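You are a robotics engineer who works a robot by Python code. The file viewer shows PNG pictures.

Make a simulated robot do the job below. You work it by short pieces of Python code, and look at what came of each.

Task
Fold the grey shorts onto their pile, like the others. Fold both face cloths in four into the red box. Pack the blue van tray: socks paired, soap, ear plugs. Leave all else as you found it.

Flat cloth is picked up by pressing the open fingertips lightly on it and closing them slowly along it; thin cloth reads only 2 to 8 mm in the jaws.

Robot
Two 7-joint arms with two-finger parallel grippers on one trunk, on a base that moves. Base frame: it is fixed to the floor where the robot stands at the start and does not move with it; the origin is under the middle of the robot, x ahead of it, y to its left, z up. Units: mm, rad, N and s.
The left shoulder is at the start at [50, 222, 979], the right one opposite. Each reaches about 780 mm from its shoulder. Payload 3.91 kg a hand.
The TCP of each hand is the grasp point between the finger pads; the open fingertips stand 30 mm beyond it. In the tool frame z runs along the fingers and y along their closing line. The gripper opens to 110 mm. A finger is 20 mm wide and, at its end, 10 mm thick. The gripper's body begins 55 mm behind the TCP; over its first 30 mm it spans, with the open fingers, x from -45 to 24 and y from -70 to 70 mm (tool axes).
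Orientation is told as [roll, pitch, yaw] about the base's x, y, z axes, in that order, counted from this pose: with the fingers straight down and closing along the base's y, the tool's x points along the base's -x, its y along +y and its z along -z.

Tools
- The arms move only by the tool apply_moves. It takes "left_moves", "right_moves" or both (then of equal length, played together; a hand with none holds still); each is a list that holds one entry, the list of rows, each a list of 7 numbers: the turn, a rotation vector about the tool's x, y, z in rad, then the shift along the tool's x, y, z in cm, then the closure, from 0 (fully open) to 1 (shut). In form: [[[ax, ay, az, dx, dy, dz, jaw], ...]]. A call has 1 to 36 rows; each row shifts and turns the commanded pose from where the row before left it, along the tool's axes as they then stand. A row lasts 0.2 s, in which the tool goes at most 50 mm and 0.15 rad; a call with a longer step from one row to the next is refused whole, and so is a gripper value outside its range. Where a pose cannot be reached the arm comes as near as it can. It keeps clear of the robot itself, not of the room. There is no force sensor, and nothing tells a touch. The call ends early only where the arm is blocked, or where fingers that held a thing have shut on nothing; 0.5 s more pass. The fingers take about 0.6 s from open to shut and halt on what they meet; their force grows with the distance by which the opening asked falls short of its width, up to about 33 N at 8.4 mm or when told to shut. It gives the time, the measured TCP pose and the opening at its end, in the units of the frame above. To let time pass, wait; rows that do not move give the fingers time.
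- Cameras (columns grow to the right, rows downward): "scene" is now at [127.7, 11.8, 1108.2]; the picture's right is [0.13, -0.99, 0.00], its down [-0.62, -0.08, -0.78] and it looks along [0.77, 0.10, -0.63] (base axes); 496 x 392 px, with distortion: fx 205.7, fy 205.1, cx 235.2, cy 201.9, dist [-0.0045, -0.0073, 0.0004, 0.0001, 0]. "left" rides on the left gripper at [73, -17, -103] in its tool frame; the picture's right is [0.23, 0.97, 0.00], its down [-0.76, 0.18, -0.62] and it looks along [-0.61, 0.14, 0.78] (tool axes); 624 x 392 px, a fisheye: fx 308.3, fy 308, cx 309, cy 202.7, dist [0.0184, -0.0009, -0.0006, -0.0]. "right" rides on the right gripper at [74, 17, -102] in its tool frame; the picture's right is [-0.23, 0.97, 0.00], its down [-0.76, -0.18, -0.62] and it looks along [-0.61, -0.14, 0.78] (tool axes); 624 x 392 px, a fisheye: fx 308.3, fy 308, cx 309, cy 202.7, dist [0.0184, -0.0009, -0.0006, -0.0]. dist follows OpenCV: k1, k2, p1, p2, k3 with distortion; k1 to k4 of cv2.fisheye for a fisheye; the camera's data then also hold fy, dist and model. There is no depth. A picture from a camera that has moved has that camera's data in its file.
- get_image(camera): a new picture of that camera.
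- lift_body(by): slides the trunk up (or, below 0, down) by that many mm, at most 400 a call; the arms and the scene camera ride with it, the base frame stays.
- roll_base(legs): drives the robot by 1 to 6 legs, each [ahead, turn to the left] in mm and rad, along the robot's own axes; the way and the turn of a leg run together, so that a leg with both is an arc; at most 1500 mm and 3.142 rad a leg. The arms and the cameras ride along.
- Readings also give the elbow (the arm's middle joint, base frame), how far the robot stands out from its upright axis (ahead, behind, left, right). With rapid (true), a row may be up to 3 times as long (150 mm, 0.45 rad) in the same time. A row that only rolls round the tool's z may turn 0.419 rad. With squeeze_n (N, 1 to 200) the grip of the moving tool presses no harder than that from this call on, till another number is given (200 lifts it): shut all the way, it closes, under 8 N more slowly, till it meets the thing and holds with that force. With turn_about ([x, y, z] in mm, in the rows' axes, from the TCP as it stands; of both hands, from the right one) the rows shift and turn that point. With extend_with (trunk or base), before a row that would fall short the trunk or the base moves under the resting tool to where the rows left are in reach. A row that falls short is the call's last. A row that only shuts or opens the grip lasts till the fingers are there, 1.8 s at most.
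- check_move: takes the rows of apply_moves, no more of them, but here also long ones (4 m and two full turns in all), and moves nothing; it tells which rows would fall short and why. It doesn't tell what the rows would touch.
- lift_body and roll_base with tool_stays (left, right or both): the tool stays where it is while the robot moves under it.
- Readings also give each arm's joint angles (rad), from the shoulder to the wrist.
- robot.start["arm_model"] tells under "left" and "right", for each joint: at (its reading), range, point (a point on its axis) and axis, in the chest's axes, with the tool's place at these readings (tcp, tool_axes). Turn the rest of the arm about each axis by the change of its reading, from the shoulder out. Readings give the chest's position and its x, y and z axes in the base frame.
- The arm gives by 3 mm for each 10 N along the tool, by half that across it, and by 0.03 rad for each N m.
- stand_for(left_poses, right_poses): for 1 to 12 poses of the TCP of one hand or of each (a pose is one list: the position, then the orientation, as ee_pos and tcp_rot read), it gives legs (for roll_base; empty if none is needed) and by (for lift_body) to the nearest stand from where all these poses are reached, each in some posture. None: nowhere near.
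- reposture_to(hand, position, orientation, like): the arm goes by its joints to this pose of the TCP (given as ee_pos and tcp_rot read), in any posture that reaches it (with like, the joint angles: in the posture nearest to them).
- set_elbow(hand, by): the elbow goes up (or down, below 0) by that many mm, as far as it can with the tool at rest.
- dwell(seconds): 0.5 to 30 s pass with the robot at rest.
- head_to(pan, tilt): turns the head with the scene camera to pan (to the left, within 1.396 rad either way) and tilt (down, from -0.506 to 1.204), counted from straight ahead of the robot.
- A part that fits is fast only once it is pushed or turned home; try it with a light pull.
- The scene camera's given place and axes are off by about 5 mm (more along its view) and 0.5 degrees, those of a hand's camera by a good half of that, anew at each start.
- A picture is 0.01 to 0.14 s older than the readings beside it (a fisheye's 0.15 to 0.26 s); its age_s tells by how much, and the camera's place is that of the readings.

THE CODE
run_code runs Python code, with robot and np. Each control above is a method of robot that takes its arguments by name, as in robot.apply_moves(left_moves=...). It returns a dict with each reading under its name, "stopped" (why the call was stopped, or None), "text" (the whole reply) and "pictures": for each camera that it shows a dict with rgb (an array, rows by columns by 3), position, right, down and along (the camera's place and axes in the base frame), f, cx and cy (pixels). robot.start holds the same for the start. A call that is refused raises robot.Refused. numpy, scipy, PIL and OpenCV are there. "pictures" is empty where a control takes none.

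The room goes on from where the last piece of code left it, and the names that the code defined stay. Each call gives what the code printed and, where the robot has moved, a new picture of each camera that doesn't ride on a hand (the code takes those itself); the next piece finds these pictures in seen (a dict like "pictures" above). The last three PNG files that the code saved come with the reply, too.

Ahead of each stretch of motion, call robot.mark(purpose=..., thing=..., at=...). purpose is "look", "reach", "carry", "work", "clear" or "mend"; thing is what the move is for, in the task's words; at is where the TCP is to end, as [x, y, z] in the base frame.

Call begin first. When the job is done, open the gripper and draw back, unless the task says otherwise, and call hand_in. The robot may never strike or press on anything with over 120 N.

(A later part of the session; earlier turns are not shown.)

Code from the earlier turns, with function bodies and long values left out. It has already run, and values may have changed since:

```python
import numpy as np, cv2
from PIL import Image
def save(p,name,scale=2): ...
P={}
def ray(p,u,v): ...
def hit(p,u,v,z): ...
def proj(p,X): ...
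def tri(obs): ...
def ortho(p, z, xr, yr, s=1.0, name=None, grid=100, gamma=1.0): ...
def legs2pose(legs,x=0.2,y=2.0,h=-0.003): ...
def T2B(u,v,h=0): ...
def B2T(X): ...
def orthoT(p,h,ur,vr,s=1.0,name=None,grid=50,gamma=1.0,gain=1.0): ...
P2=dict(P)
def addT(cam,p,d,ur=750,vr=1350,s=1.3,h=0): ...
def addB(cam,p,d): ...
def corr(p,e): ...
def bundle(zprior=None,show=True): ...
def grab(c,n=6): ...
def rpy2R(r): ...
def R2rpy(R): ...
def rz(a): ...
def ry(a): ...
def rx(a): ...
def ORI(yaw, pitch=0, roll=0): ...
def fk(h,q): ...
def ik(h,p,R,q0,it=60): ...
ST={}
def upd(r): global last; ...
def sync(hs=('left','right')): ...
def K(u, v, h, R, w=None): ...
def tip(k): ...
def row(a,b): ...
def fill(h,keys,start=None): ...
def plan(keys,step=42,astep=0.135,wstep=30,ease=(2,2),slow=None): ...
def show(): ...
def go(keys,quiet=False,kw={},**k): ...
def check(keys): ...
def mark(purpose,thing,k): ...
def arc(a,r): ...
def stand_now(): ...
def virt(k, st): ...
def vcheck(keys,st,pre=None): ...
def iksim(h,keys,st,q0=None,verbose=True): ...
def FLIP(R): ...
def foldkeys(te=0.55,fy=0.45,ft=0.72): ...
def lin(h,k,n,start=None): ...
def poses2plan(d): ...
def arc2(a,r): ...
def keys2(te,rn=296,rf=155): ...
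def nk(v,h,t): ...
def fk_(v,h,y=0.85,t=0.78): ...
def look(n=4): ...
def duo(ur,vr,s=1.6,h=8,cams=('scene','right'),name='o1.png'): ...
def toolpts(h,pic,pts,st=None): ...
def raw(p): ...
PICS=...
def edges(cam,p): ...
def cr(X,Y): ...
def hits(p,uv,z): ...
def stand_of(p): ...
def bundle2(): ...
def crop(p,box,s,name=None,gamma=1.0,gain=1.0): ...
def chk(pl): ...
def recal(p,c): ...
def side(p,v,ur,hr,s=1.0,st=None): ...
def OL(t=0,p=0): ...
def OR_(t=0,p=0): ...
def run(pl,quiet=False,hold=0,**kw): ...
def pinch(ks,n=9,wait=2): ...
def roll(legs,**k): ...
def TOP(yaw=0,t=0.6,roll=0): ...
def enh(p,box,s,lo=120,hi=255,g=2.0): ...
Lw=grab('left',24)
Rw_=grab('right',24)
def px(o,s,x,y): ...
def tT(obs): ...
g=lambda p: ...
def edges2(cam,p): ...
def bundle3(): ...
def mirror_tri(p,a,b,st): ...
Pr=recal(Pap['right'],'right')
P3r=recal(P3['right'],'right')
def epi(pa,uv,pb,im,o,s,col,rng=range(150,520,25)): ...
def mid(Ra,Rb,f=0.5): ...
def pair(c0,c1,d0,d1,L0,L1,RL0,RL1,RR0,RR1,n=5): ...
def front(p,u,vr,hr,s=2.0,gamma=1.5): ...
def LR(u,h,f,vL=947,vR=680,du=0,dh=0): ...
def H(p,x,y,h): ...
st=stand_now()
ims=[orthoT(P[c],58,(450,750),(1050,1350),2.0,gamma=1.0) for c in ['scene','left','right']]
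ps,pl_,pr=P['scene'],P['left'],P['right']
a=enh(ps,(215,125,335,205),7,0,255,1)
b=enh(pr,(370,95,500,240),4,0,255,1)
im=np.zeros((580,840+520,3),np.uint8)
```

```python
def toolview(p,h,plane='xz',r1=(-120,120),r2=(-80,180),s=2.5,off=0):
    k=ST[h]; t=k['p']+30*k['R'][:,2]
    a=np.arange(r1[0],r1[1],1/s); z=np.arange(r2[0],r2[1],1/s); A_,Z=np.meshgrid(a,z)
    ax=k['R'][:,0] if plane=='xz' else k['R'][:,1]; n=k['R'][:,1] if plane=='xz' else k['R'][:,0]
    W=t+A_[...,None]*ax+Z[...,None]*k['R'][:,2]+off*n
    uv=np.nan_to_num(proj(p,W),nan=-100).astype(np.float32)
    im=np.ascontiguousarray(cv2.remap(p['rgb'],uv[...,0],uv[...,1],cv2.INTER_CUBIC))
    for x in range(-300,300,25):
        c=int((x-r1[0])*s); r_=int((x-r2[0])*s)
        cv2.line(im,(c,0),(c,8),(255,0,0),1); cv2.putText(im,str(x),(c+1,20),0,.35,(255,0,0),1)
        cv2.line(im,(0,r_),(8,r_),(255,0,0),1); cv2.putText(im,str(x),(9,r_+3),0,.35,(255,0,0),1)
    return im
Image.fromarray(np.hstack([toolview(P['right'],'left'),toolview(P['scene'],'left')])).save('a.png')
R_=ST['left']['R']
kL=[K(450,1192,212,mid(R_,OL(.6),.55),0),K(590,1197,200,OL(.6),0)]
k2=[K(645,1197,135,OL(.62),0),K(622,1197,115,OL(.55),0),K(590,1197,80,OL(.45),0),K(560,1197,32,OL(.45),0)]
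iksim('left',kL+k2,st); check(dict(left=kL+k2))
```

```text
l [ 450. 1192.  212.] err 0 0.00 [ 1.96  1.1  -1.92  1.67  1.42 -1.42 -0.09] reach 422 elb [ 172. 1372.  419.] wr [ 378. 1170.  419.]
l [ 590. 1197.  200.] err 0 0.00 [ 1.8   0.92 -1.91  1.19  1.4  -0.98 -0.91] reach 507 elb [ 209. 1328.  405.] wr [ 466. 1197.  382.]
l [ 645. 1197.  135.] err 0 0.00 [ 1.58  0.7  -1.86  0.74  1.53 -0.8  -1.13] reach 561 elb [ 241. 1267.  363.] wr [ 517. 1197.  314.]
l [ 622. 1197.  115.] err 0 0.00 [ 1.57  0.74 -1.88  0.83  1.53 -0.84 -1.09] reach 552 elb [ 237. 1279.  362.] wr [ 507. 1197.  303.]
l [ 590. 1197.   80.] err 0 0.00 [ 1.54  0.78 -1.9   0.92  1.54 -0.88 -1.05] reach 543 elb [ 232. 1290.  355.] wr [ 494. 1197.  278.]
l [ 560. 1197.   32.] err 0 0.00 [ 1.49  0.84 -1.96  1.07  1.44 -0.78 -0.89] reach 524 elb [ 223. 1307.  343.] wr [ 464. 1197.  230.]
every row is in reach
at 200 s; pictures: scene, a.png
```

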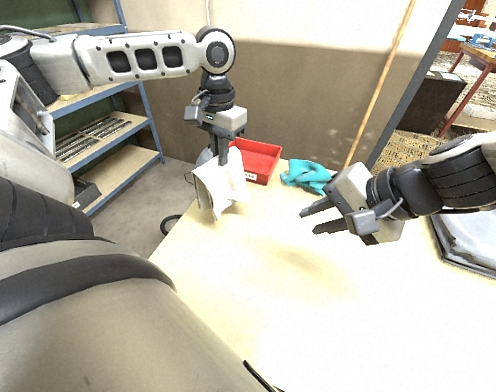

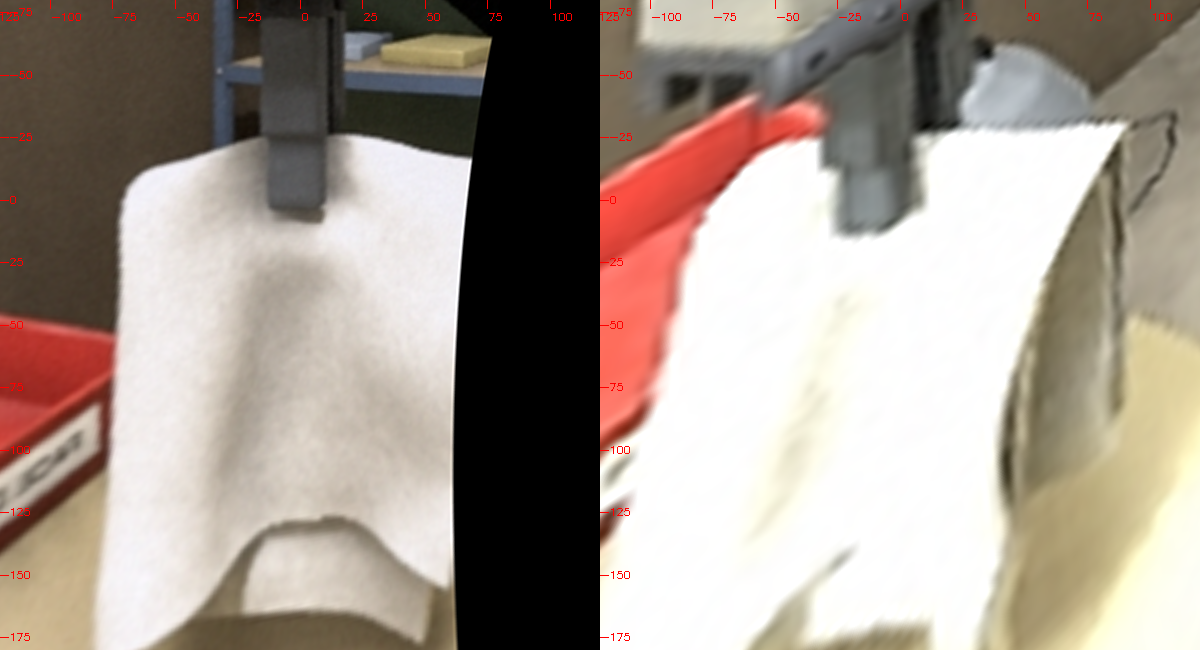

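```python
def tl(h,X): k=ST[h]; return np.round(k['R'].T@(T2B(*X)-k['p']-30*k['R'][:,2]))
a=enh(ps,(180,135,260,230),8,150,255,2.5); b=enh(pr,(370,0,560,140),5,60,255,1.3)
im=np.zeros((760,640+950,3),np.uint8); im[:,:640]=a; im[:700,640:]=b
Image.fromarray(im).save('a.png')
for o in [[(pr,(797/2,203/2)),(ps,(497/2,400/2))],[(pr,(797/2,203/2)),(pl_,(455/2,225/2))],[(pr,(801/2,3/2)),(ps,(432/2,440/2))],[(pr,(776/2,20/2)),(ps,(401/2,422/2))]]:
    print(tl('left',tT(o)))
print(tl('left',B2T(pr['position'])),tl('left',B2T(ps['position'])))
```

```text
[ 351.3 1113.1   72. ] [array([-0.5, -0.4]), array([ 0.1, -0.3])]
[-45. -59. 127.]
[ 342.3 1108.8   77.9] [array([-1.2, -3.3]), array([-1.5,  4.1])]
[-37. -66. 121.]
[ 251.1 1166.1   73.2] [array([-1.9, -1.1]), array([ 0. , -0.9])]
[ 66. -33. 126.]
[ 313.5 1258.   -24.8] [array([9.9, 4. ]), array([0.5, 4.9])]
[ 28.  72. 224.]
[ 105. -294. -104.] [ 304. -273. -290.]
at 200 s; pictures: a.png
```

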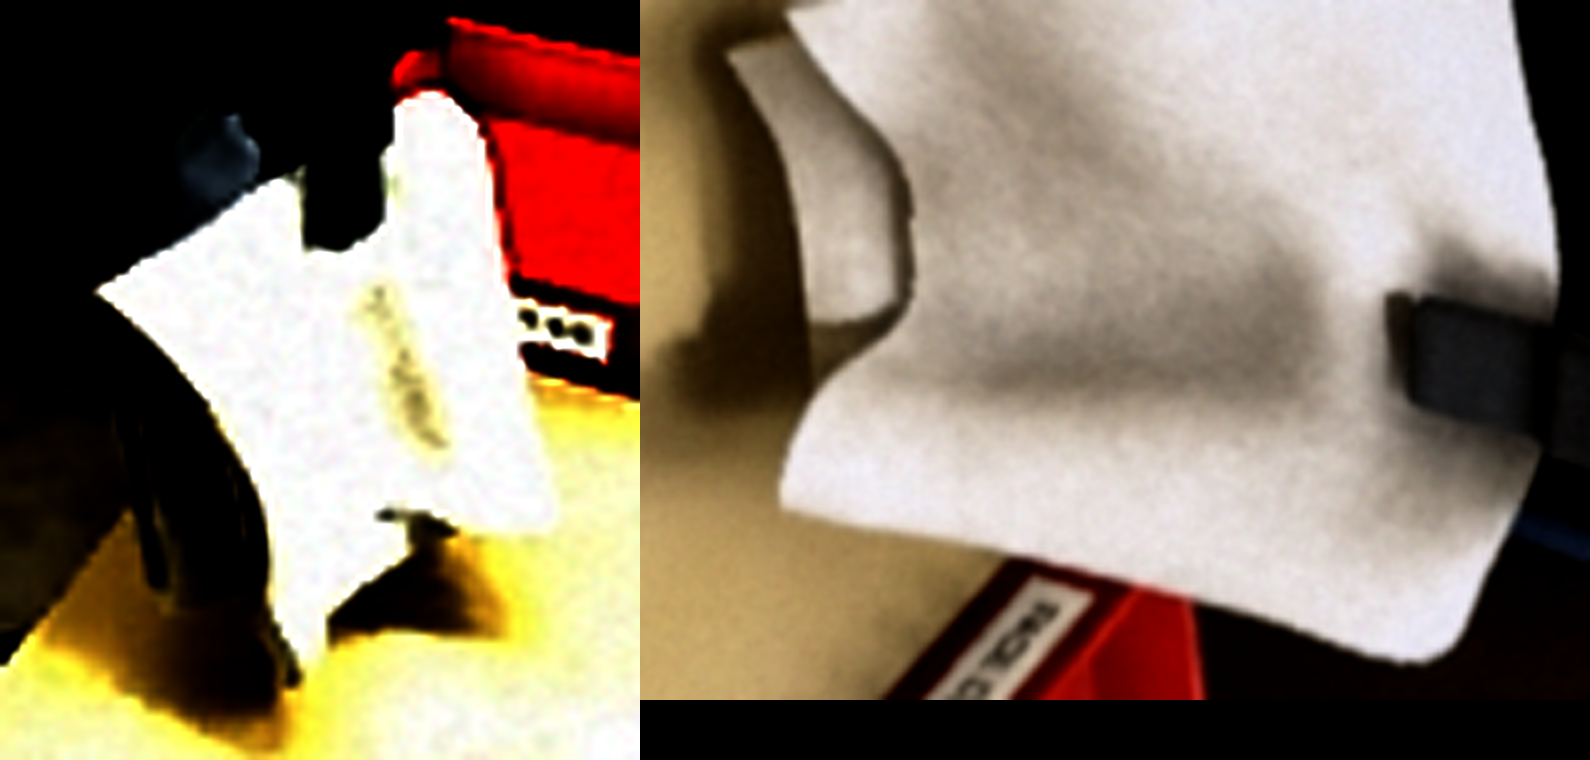

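```python
kL=[K(375,1188,175,mid(R_,OL(.55),.55),0),K(440,1193,145,OL(.55),0),K(530,1193,116,OL(.6),0)]
k2=[K(590,1193,85,OL(.65),0),K(645,1193,62,OL(.7),0),K(630,1193,42,OL(.65),0)]
iksim('left',kL+k2,st); check(dict(left=kL+k2))
mark('carry','white face cloth',k2[-1])
run(plan(dict(left=kL),step=35),hold=2)
look(4)
save(P['scene'],'s.png',2); save(P['left'],'l.png',2); save(P['right'],'r.png',2)
```

```text
l [ 375. 1188.  175.] err 0 0.00 [ 1.95  1.25 -1.96  2.    1.35 -1.43  0.09] reach 350 elb [ 142. 1403.  401.] wr [ 309. 1167.  384.]
l [ 440. 1193.  145.] err 0 0.00 [ 1.86  1.28 -2.03  1.92  1.09 -1.08 -0.47] reach 368 elb [ 139. 1406.  389.] wr [ 325. 1193.  333.]
l [ 530. 1193.  116.] err 0 0.00 [ 1.74  1.06 -2.04  1.52  1.15 -0.85 -0.58] reach 452 elb [ 188. 1360.  386.] wr [ 406. 1193.  298.]
l [ 590. 1193.   85.] err 0 0.00 [ 1.61  0.88 -2.03  1.18  1.24 -0.68 -0.68] reach 509 elb [ 219. 1317.  366.] wr [ 457. 1193.  260.]
l [ 645. 1193.   62.] err 0 0.00 [ 1.45  0.67 -1.96  0.73  1.46 -0.56 -0.98] reach 561 elb [ 241. 1261.  330.] wr [ 503. 1193.  230.]
l [ 630. 1193.   42.] err 0 0.00 [ 1.43  0.69 -1.96  0.76  1.47 -0.58 -0.97] reach 558 elb [ 239. 1264.  326.] wr [ 497. 1193.  217.]
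every row is in reach
NOTE ["left joints allow a turn about the tool's z of: [2.443, -3.665]"]
rows 18
left tip [ 530.3 1192.3  116. ] cmd [ 530. 1193.  116.] ang err 0.007 w 7.4 q [ 1.74  1.05 -2.04  1.51  1.17 -0.86 -0.58] elb [ 188. 1359.  385.]
right tip [237.1 958.8 179.7] cmd [237.1 958.9 179.5] ang err 0.002 w 29.4 q [ 2.44 -0.16 -2.56  1.85 -2.42 -0.39 -0.14] elb [ 39. 739. 578.]
chest [-154.  972.  367.] hd -0.302 t 203.5
at 204 s; pictures: scene, s.png, l.png, r.png
```

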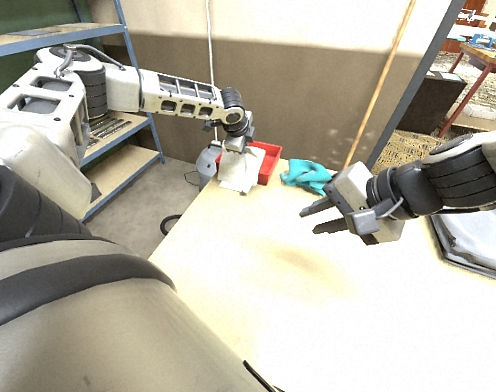

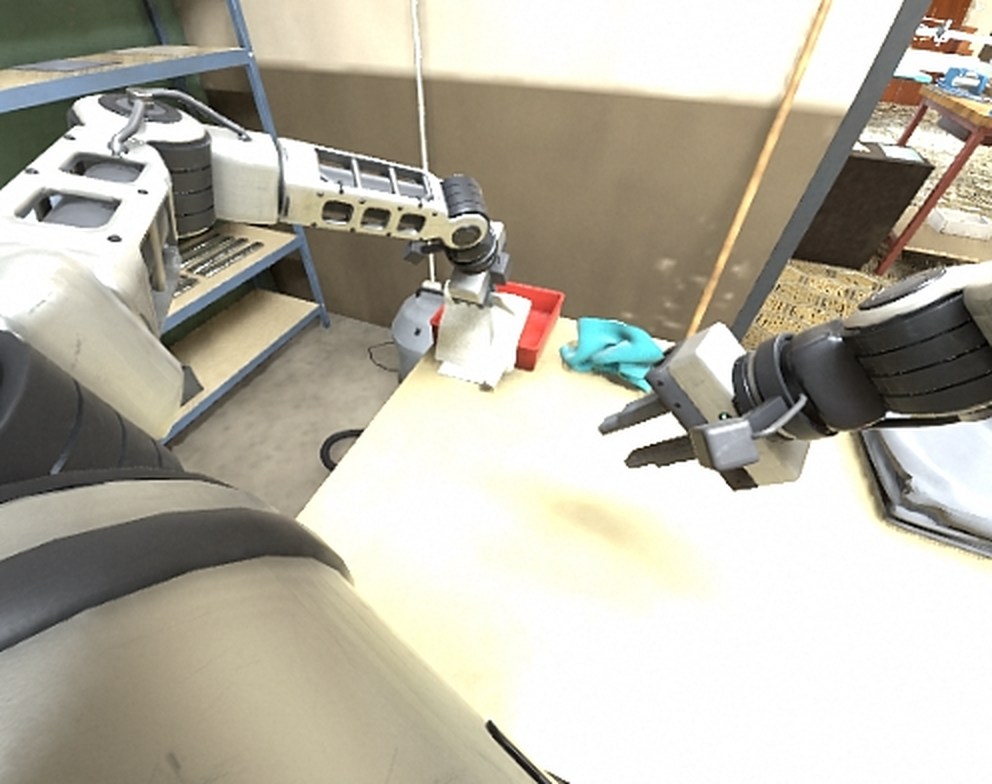

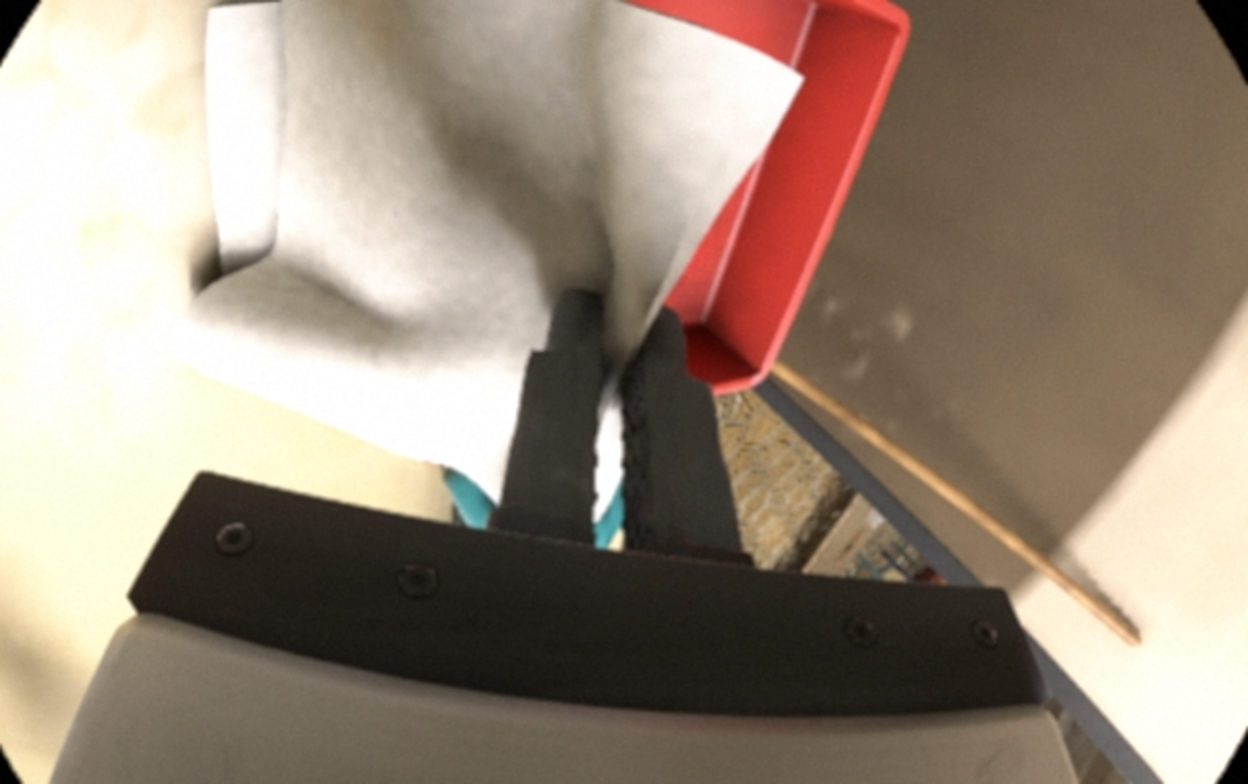

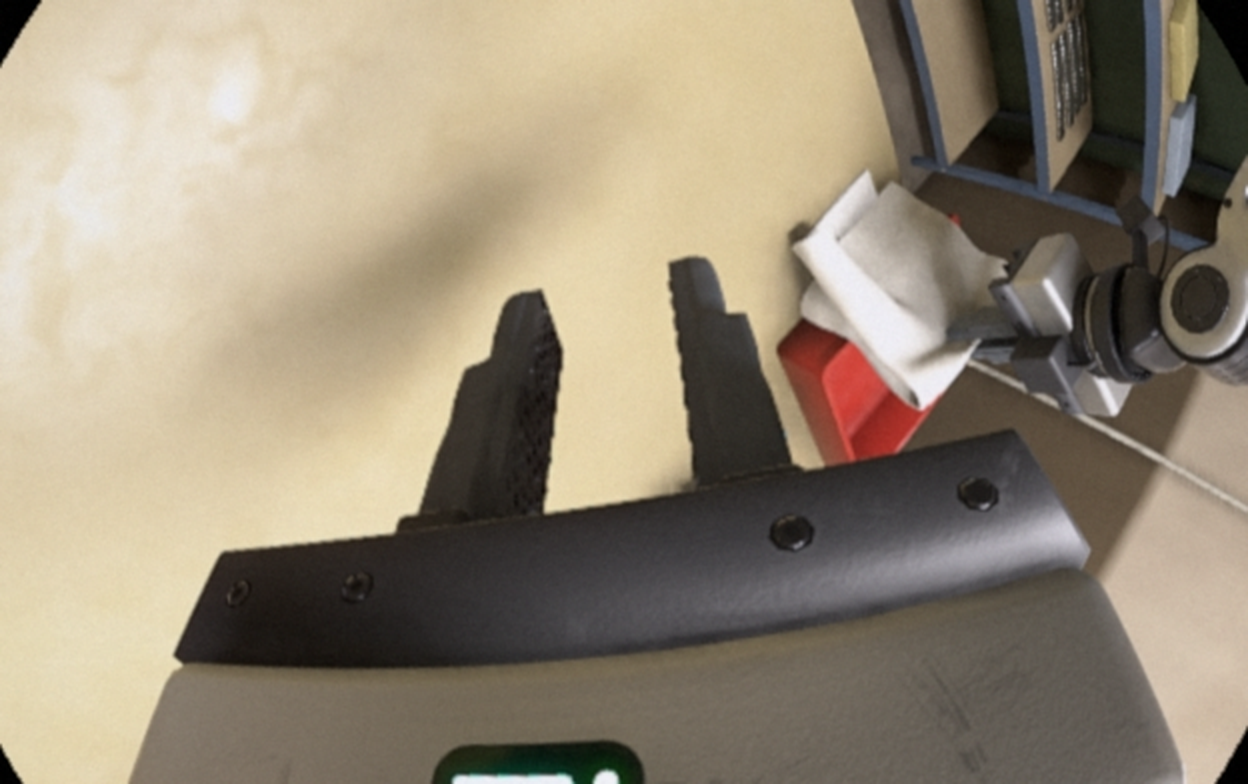

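```python
run(plan(dict(left=[K(590,1193,88,OL(.62),0),K(642,1193,64,OL(.65),0)]),step=25),hold=2)
look(4)
def three(bs=(195,115,335,215),br=(360,80,600,240)):
    a=enh(P['scene'],bs,5,0,255,1.6); b=enh(P['right'],br,3,0,255,1)
    H_=max(a.shape[0],b.shape[0]); im=np.zeros((H_,a.shape[1]+b.shape[1],3),np.uint8); im[:a.shape[0],:a.shape[1]]=a; im[:b.shape[0],a.shape[1]:]=b
    Image.fromarray(im).save('a.png'); save(P['left'],'l.png',2)
three()
```

```text
NOTE ["left joints allow a turn about the tool's z of: [1.92, -4.014]"]
rows 9
left tip [ 642.  1192.7   63.5] cmd [ 642. 1193.   64.] ang err 0.004 w 7.4 q [ 1.44  0.65 -1.88  0.69  1.5  -0.64 -1.07] elb [ 242. 1256.  327.]
right tip [237.1 958.9 179.5] cmd [237.1 958.9 179.5] ang err 0.000 w 29.4 q [ 2.44 -0.16 -2.56  1.85 -2.42 -0.39 -0.14] elb [ 39. 739. 578.]
chest [-154.  972.  367.] hd -0.302 t 205.5
at 206 s; pictures: scene, a.png, l.png
```

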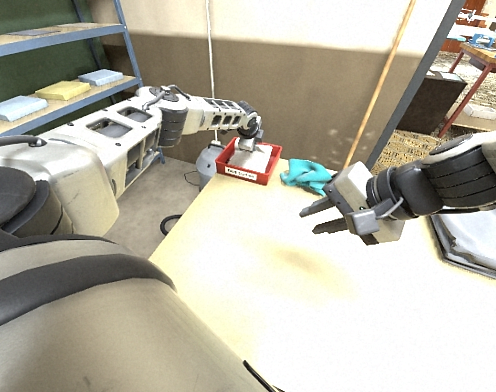

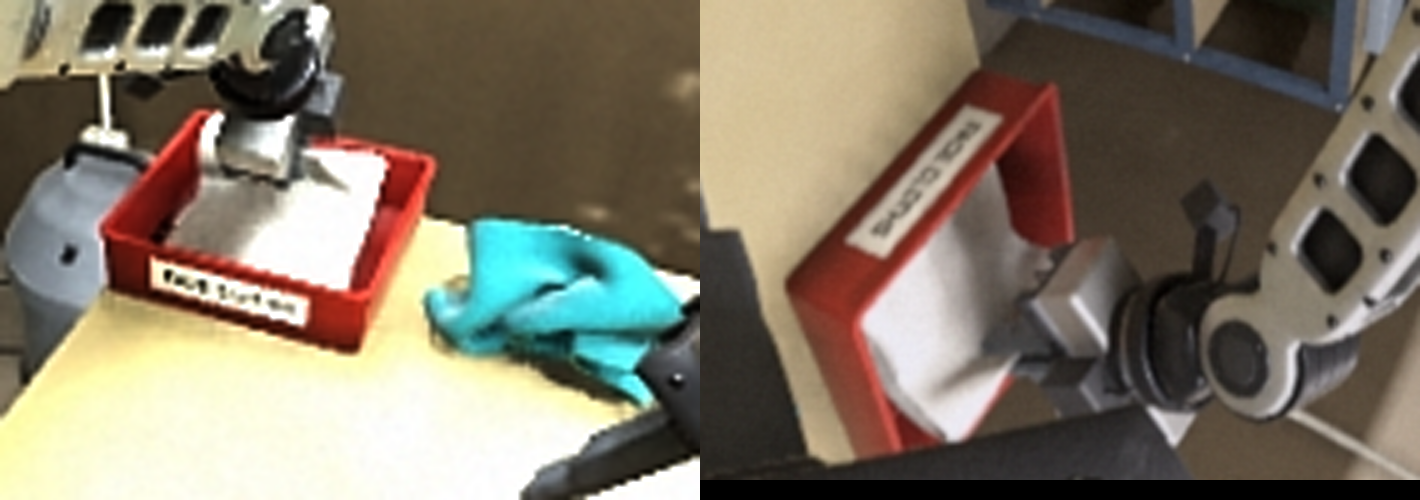

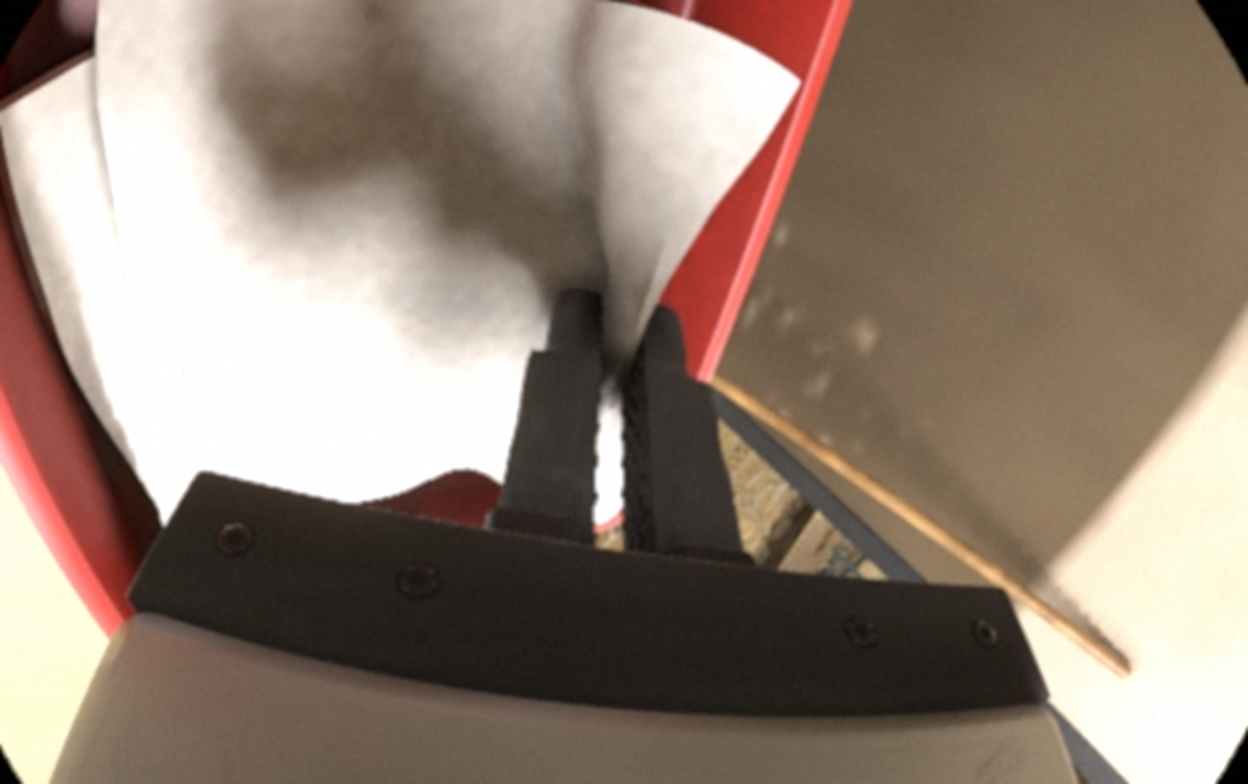

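```python
ims=[orthoT(P['left'],h,(480,720),(1080,1320),2.5,gamma=1.3) for h in (12,58)]
Image.fromarray(np.hstack(ims)).save('o1.png')
```

```text
at 206 s; pictures: o1.png
```

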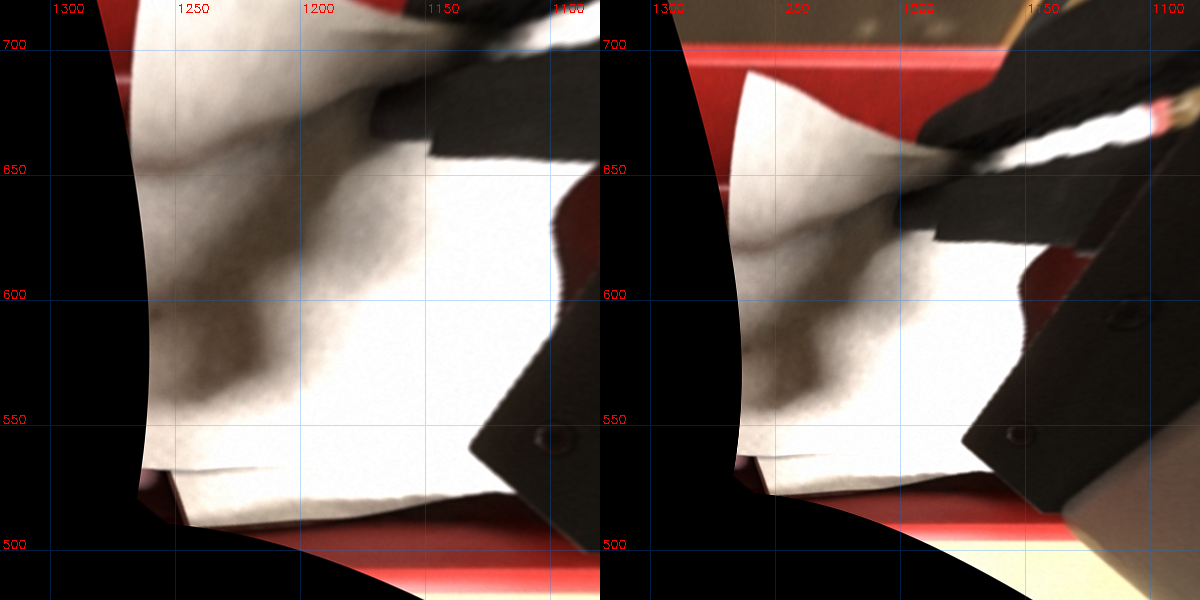

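```python
kd=K(640,1193,44,OL(.62),0)
run(plan(dict(left=[kd]),step=15),quiet=True)
kL=[K(641,1193,46,OL(.62),28),K(616,1193,84,OL(.62),34),K(565,1150,165,OL(.62),50)]
mark('clear','white face cloth',kL[-1])
run(plan(dict(left=kL),slow=[3,1.5,1]),hold=2)
look(4); three()
```

```text
NOTE ["left joints allow a turn about the tool's z of: [1.745, -4.189]"]
NOTE ["left joints allow a turn about the tool's z of: [2.443, -3.665]"]
rows 11
left tip [ 564.7 1149.8  165.1] cmd [ 565. 1150.  165.] ang err 0.006 w 51.2 q [ 1.8   0.89 -2.02  1.37  1.27 -0.92 -0.62] elb [ 212. 1322.  405.]
right tip [237.  958.8 179.6] cmd [237.1 958.9 179.5] ang err 0.000 w 29.4 q [ 2.43 -0.16 -2.56  1.85 -2.42 -0.39 -0.14] elb [ 39. 739. 578.]
chest [-154.  972.  368.] hd -0.302 t 209.2
at 209 s; pictures: scene, a.png, l.png
```

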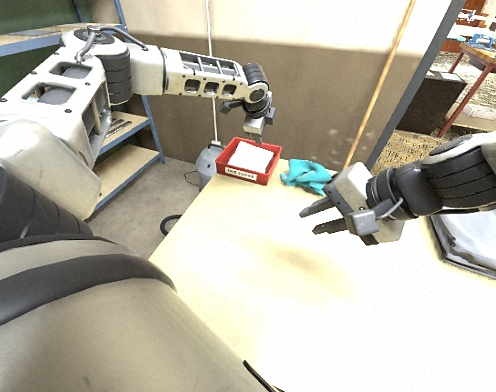

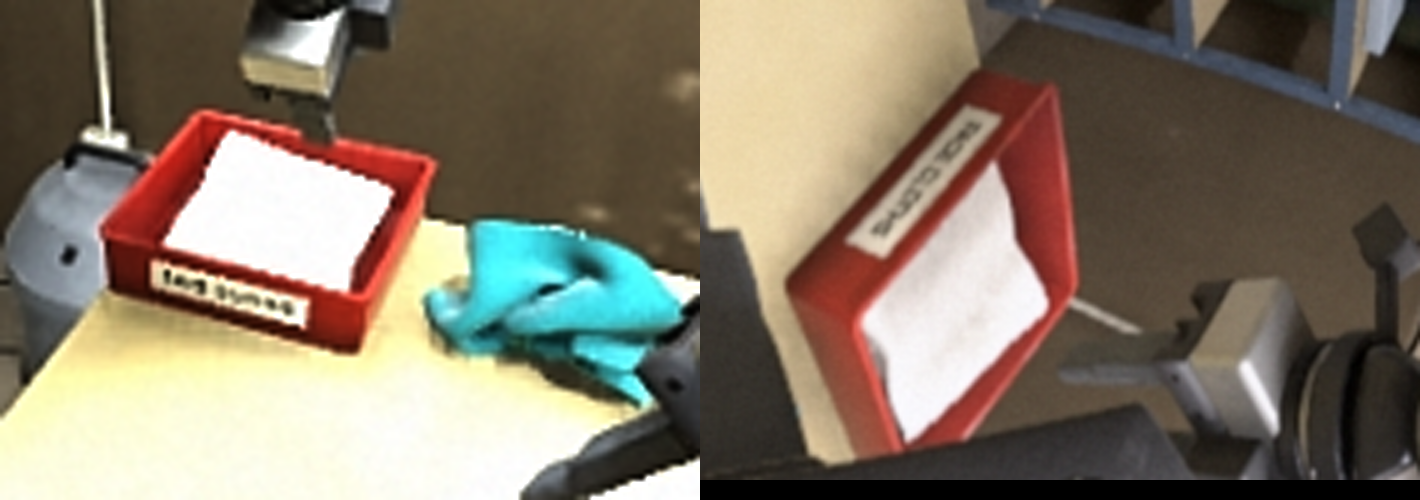

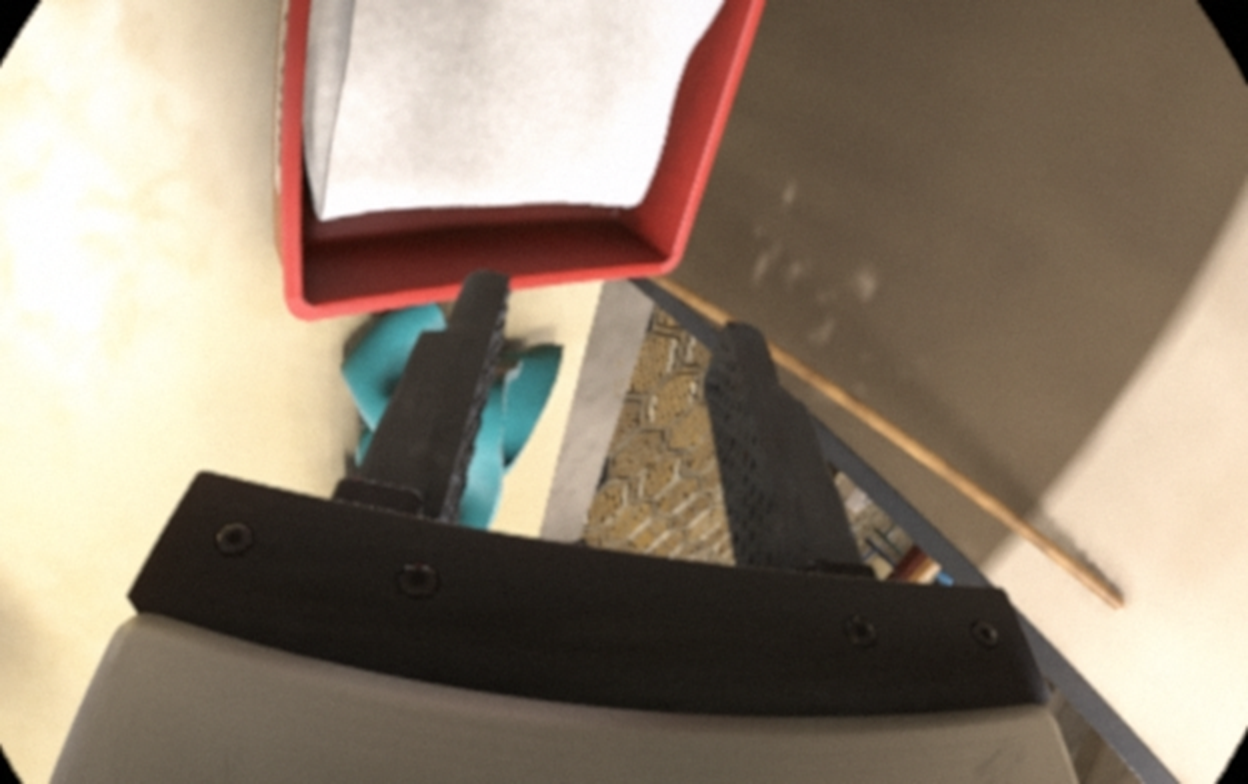

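```python
Pw=dict(P)
ps=grab('scene',8)
a=enh(ps,(272,150,345,205),12,0,255,1.5)
Image.fromarray(a).save('a.png')
print(type(PICS), len(PICS))
```

```text
<class 'list'> 16
at 209 s; pictures: a.png
```

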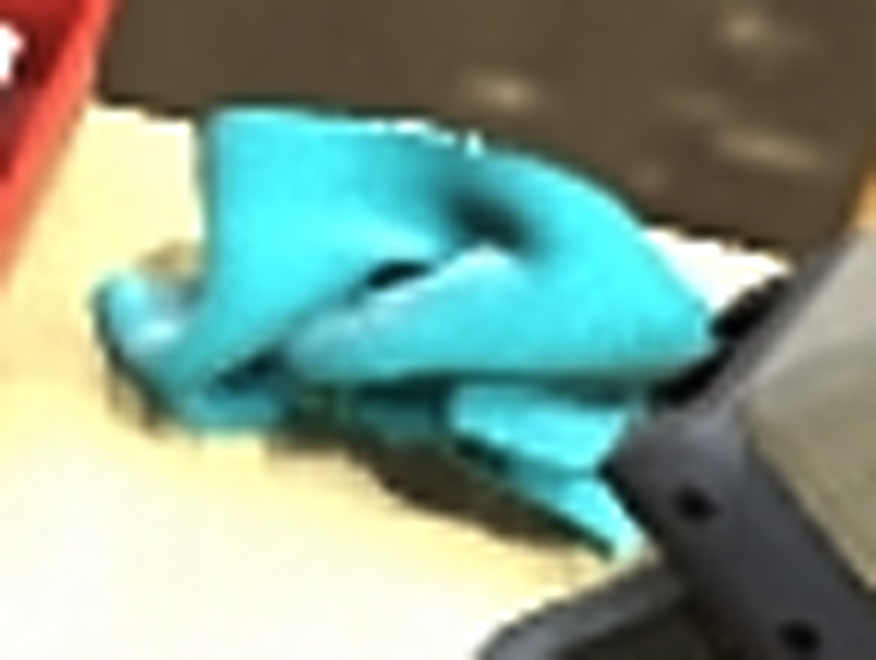

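```python
kL=[K(525,1050,170,OL(.6),50),K(500,965,160,OL(.6,0.0),50)]
iksim('left',kL,st)
mark('reach','teal face cloth',K(515,915,10,OL(.6)))
run(plan(dict(left=kL)),hold=2)
look(5); P7=dict(P)
save(P['left'],'l.png',2)
Image.fromarray(np.hstack([orthoT(P['left'],25,(470,720),(830,1120),2.5,gamma=1.1),orthoT(P['scene'],25,(470,720),(830,1120),2.5,gamma=1.5)])).save('o1.png')
```

```text
l [ 525. 1050.  170.] err 0 0.00 [ 1.82  0.72 -2.01  1.49  1.21 -1.05 -0.34] reach 457 elb [ 234. 1276.  418.] wr [ 401. 1050.  352.]
l [500. 965. 160.] err 0 0.00 [ 1.79  0.51 -1.99  1.45  1.18 -1.12 -0.17] reach 464 elb [ 250. 1214.  417.] wr [376. 965. 342.]
NOTE ["left joints allow a turn about the tool's z of: [2.793, -3.316]"]
rows 9
left tip [499.6 964.9 160.7] cmd [500. 965. 160.] ang err 0.005 w 51.2 q [ 1.78  0.51 -1.97  1.46  1.18 -1.13 -0.17] elb [ 250. 1215.  414.]
right tip [237.1 958.9 179.6] cmd [237.1 958.9 179.5] ang err 0.002 w 29.4 q [ 2.44 -0.16 -2.56  1.85 -2.42 -0.39 -0.14] elb [ 39. 739. 578.]
chest [-154.  972.  367.] hd -0.302 t 211.1
at 211 s; pictures: scene, l.png, o1.png
```

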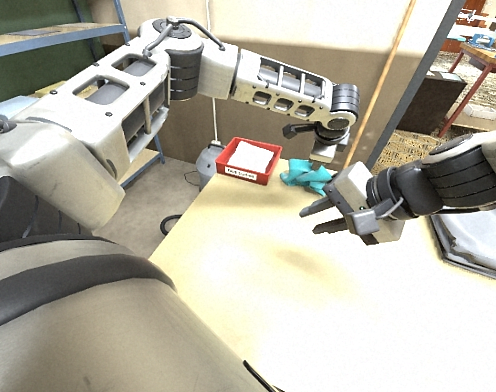

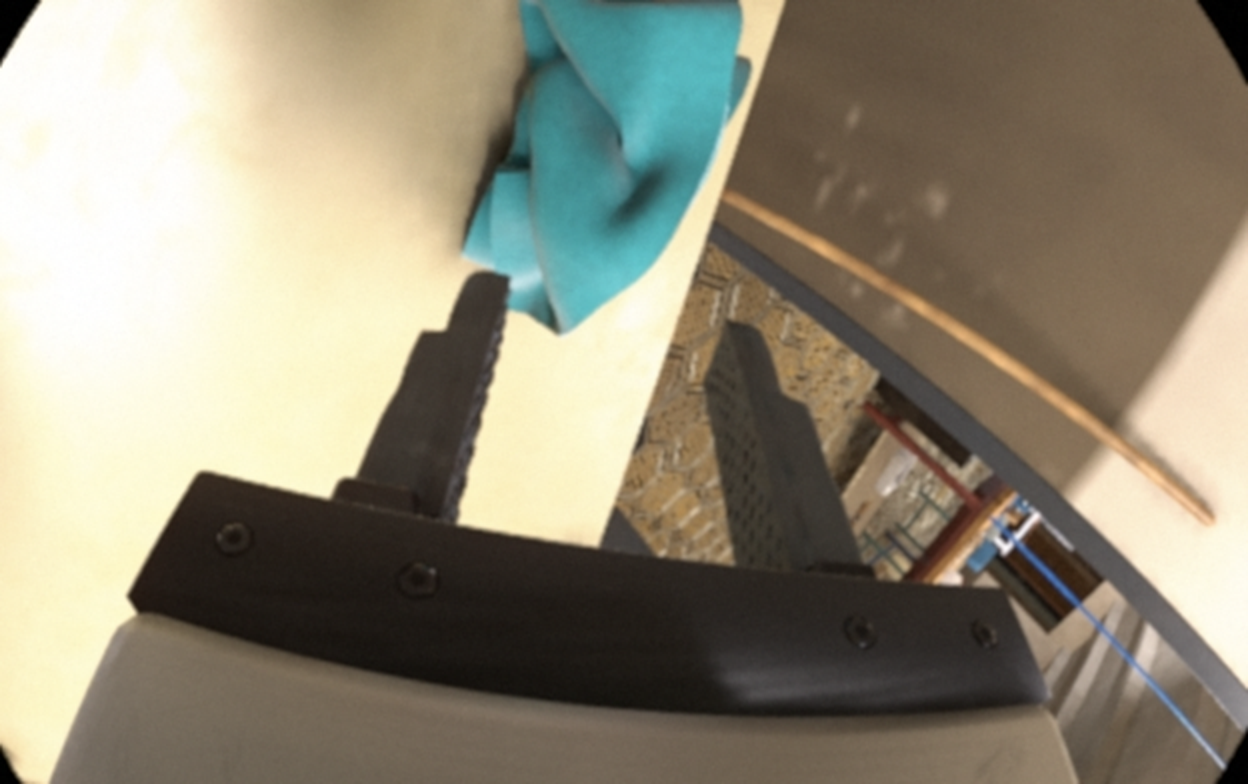

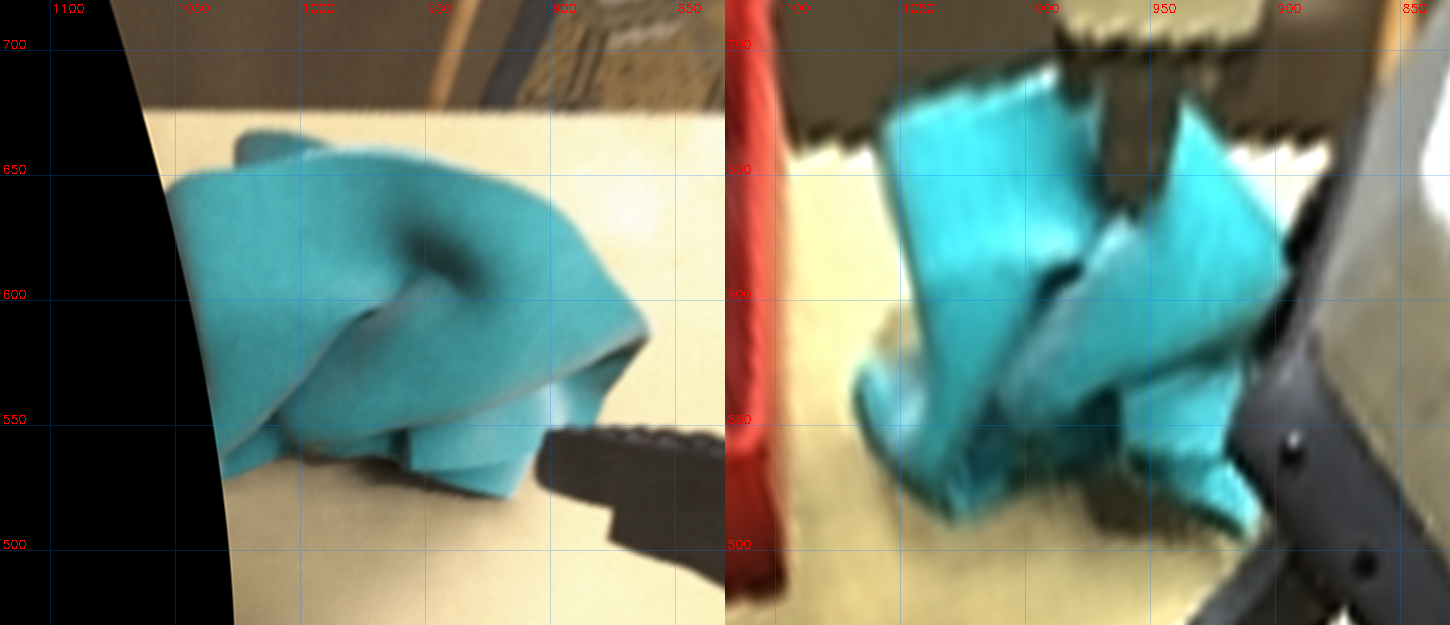

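```python
pl_=grab('left',10); ps=grab('scene',10)
def gray(p,box,s,lo,hi,ch=1,sharp=1.0):
    x0,y0,x1,y1=box; im=p['rgb'][y0:y1,x0:x1].astype(np.float32)
    im=im+sharp*(im-cv2.GaussianBlur(im,(0,0),1.5))
    im=cv2.resize(im,None,fx=s,fy=s,interpolation=cv2.INTER_CUBIC)
    return (255*np.clip((im-lo)/(hi-lo),0,1)).astype(np.uint8)
Image.fromarray(gray(pl_,(215,0,385,180),6,20,230,sharp=1.5)).save('a.png')
Image.fromarray(gray(ps,(272,150,345,205),14,0,255,sharp=.3)).save('b.png')
```

```text
at 211 s; pictures: a.png, b.png
```

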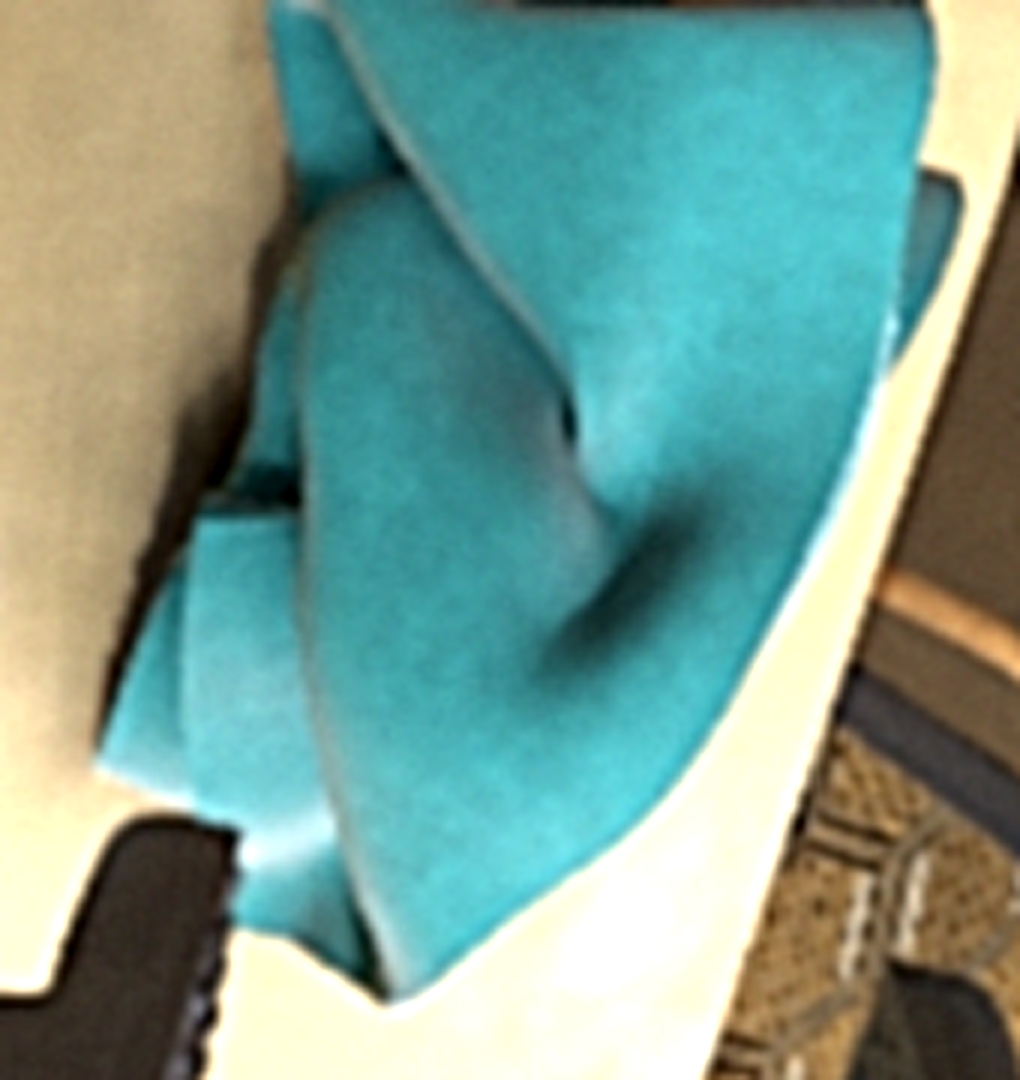

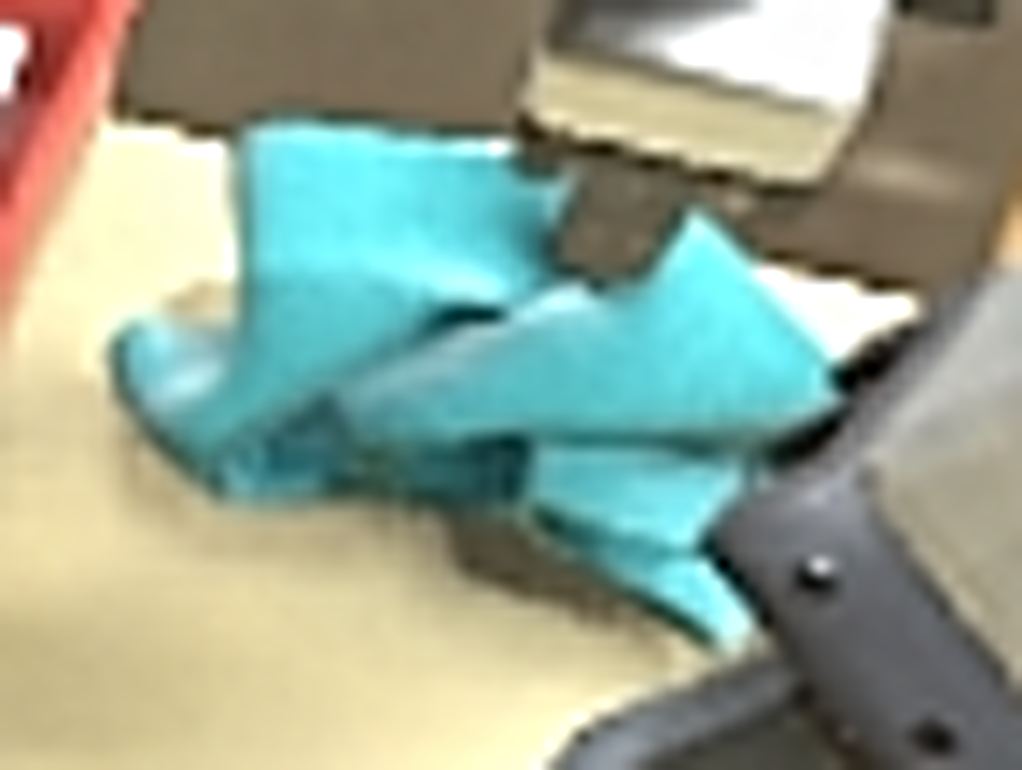

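```python
def lp(x,y): return px((215,0),6,x,y)
def sp(x,y): return px((272,150),14,x,y)
C1=tT([(pl_,lp(98,768)),(ps,sp(730,652))])
C2=tT([(pl_,lp(197,518)),(ps,sp(530,498))])
tT([(pl_,lp(395,1003)),(ps,sp(842,398))])
tT([(pl_,lp(928,10)),(ps,sp(245,128))])
tT([(pl_,lp(310,230)),(ps,sp(340,420))])
for nm in ['pr','Pr','P3r','Pa','Pb','pL','L2','Lw','Rw_']:
    p_=globals()[nm]; print(nm,np.round(B2T(p_['position'])),np.round(proj(p_,T2B(550,930,25))))
for nm in ['P1','P2','P3','P4','P5','P6']:
    for c,p_ in globals()[nm].items():
        print(nm,c,np.round(B2T(p_['position'])),np.round(proj(p_,T2B(550,930,25))))
```

```text
[530.5 905.1   4.3] [array([-0.3, -0.6]), array([ 0.2, -0.1])]
[524.9 961.1  38.6] [array([-0. , -0.1]), array([ 0., -0.])]
[547.9 901.5  73.4] [array([-2.2, -2.6]), array([ 0.8, -0.7])]
[ 596.6 1051.2   73.3] [array([ 0. , -0.2]), array([ 0., -0.])]
[ 529.6 1005.9   44.7] [array([-0.6, -2.8]), array([ 0.7, -0.1])]
pr [147. 923. 302.] [333. 271.]
Pr [440. 909. 304.] [376.  81.]
P3r [ 457. 1067.  270.] [541. 212.]
Pa [440. 909. 304.] [376.  81.]
Pb [187. 582. 285.] [125. 284.]
pL [  38. 1380.  172.] [517. 241.]
L2 [503. 745. 322.] [105. 119.]
Lw [503. 745. 322.] [105. 119.]
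Rw_ [414. 375. 382.] [ 50. 125.]
P1 scene [-406.  507.  551.] [177. 146.]
P1 left [-232.  639.  553.] [363. 299.]
P1 right [-245.  338.  586.] [555. 233.]
P2 scene [-132.  954.  551.] [391. 226.]
P2 left [ -86. 1168.  554.] [ 46. 142.]
P2 right [100. 931. 586.] [233. 192.]
P3 scene [-132.  952.  490.] [397. 213.]
P3 left [  38. 1377.  174.] [519. 240.]
P3 right [ 452. 1065.  267.] [544. 207.]
P4 scene [-110.  861.  475.] [199. 127.]
P4 left [ 150. 1033.  292.] [557. 194.]
P4 right [244. 584. 275.] [149. 290.]
P5 scene [-110.  863.  476.] [200. 127.]
P5 left [ 150. 1037.  292.] [555. 196.]
P5 right [187. 582. 285.] [125. 284.]
P6 scene [-25. 450. 477.] [ 70. 151.]
P6 left [503. 745. 322.] [105. 119.]
P6 right [414. 375. 382.] [ 50. 125.]
at 211 s; pictures: none, as the robot has not moved
```

```python
def around(p,X,r=150,size=600):
    # virtual pinhole view centred on X, upright
    c=T2B(*X); z=c-p['position']; D=np.linalg.norm(z); z/=D
    x=np.cross(z,[0,0,1.]); x/=np.linalg.norm(x); y=np.cross(z,x)
    a=np.linspace(-r,r,size); A_,B_=np.meshgrid(a,a)
    W=c+A_[...,None]*x+B_[...,None]*y
    uv=np.nan_to_num(proj(p,W),nan=-100).astype(np.float32)
    im=p['rgb'].astype(np.float32); im=np.clip(im+1.0*(im-cv2.GaussianBlur(im,(0,0),1.5)),0,255).astype(np.uint8)
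    return np.ascontiguousarray(cv2.remap(im,uv[...,0],uv[...,1],cv2.INTER_CUBIC))
Xc=(580,965,30)
vs=[Pr,P3r,Lw,Rw_,P2['right'],pl_]
ims=[around(p_,Xc,130,560) for p_ in vs]
Image.fromarray(np.vstack([np.hstack(ims[:3]),np.hstack(ims[3:])])).save('a.png')
```

```text
at 211 s; pictures: a.png
```

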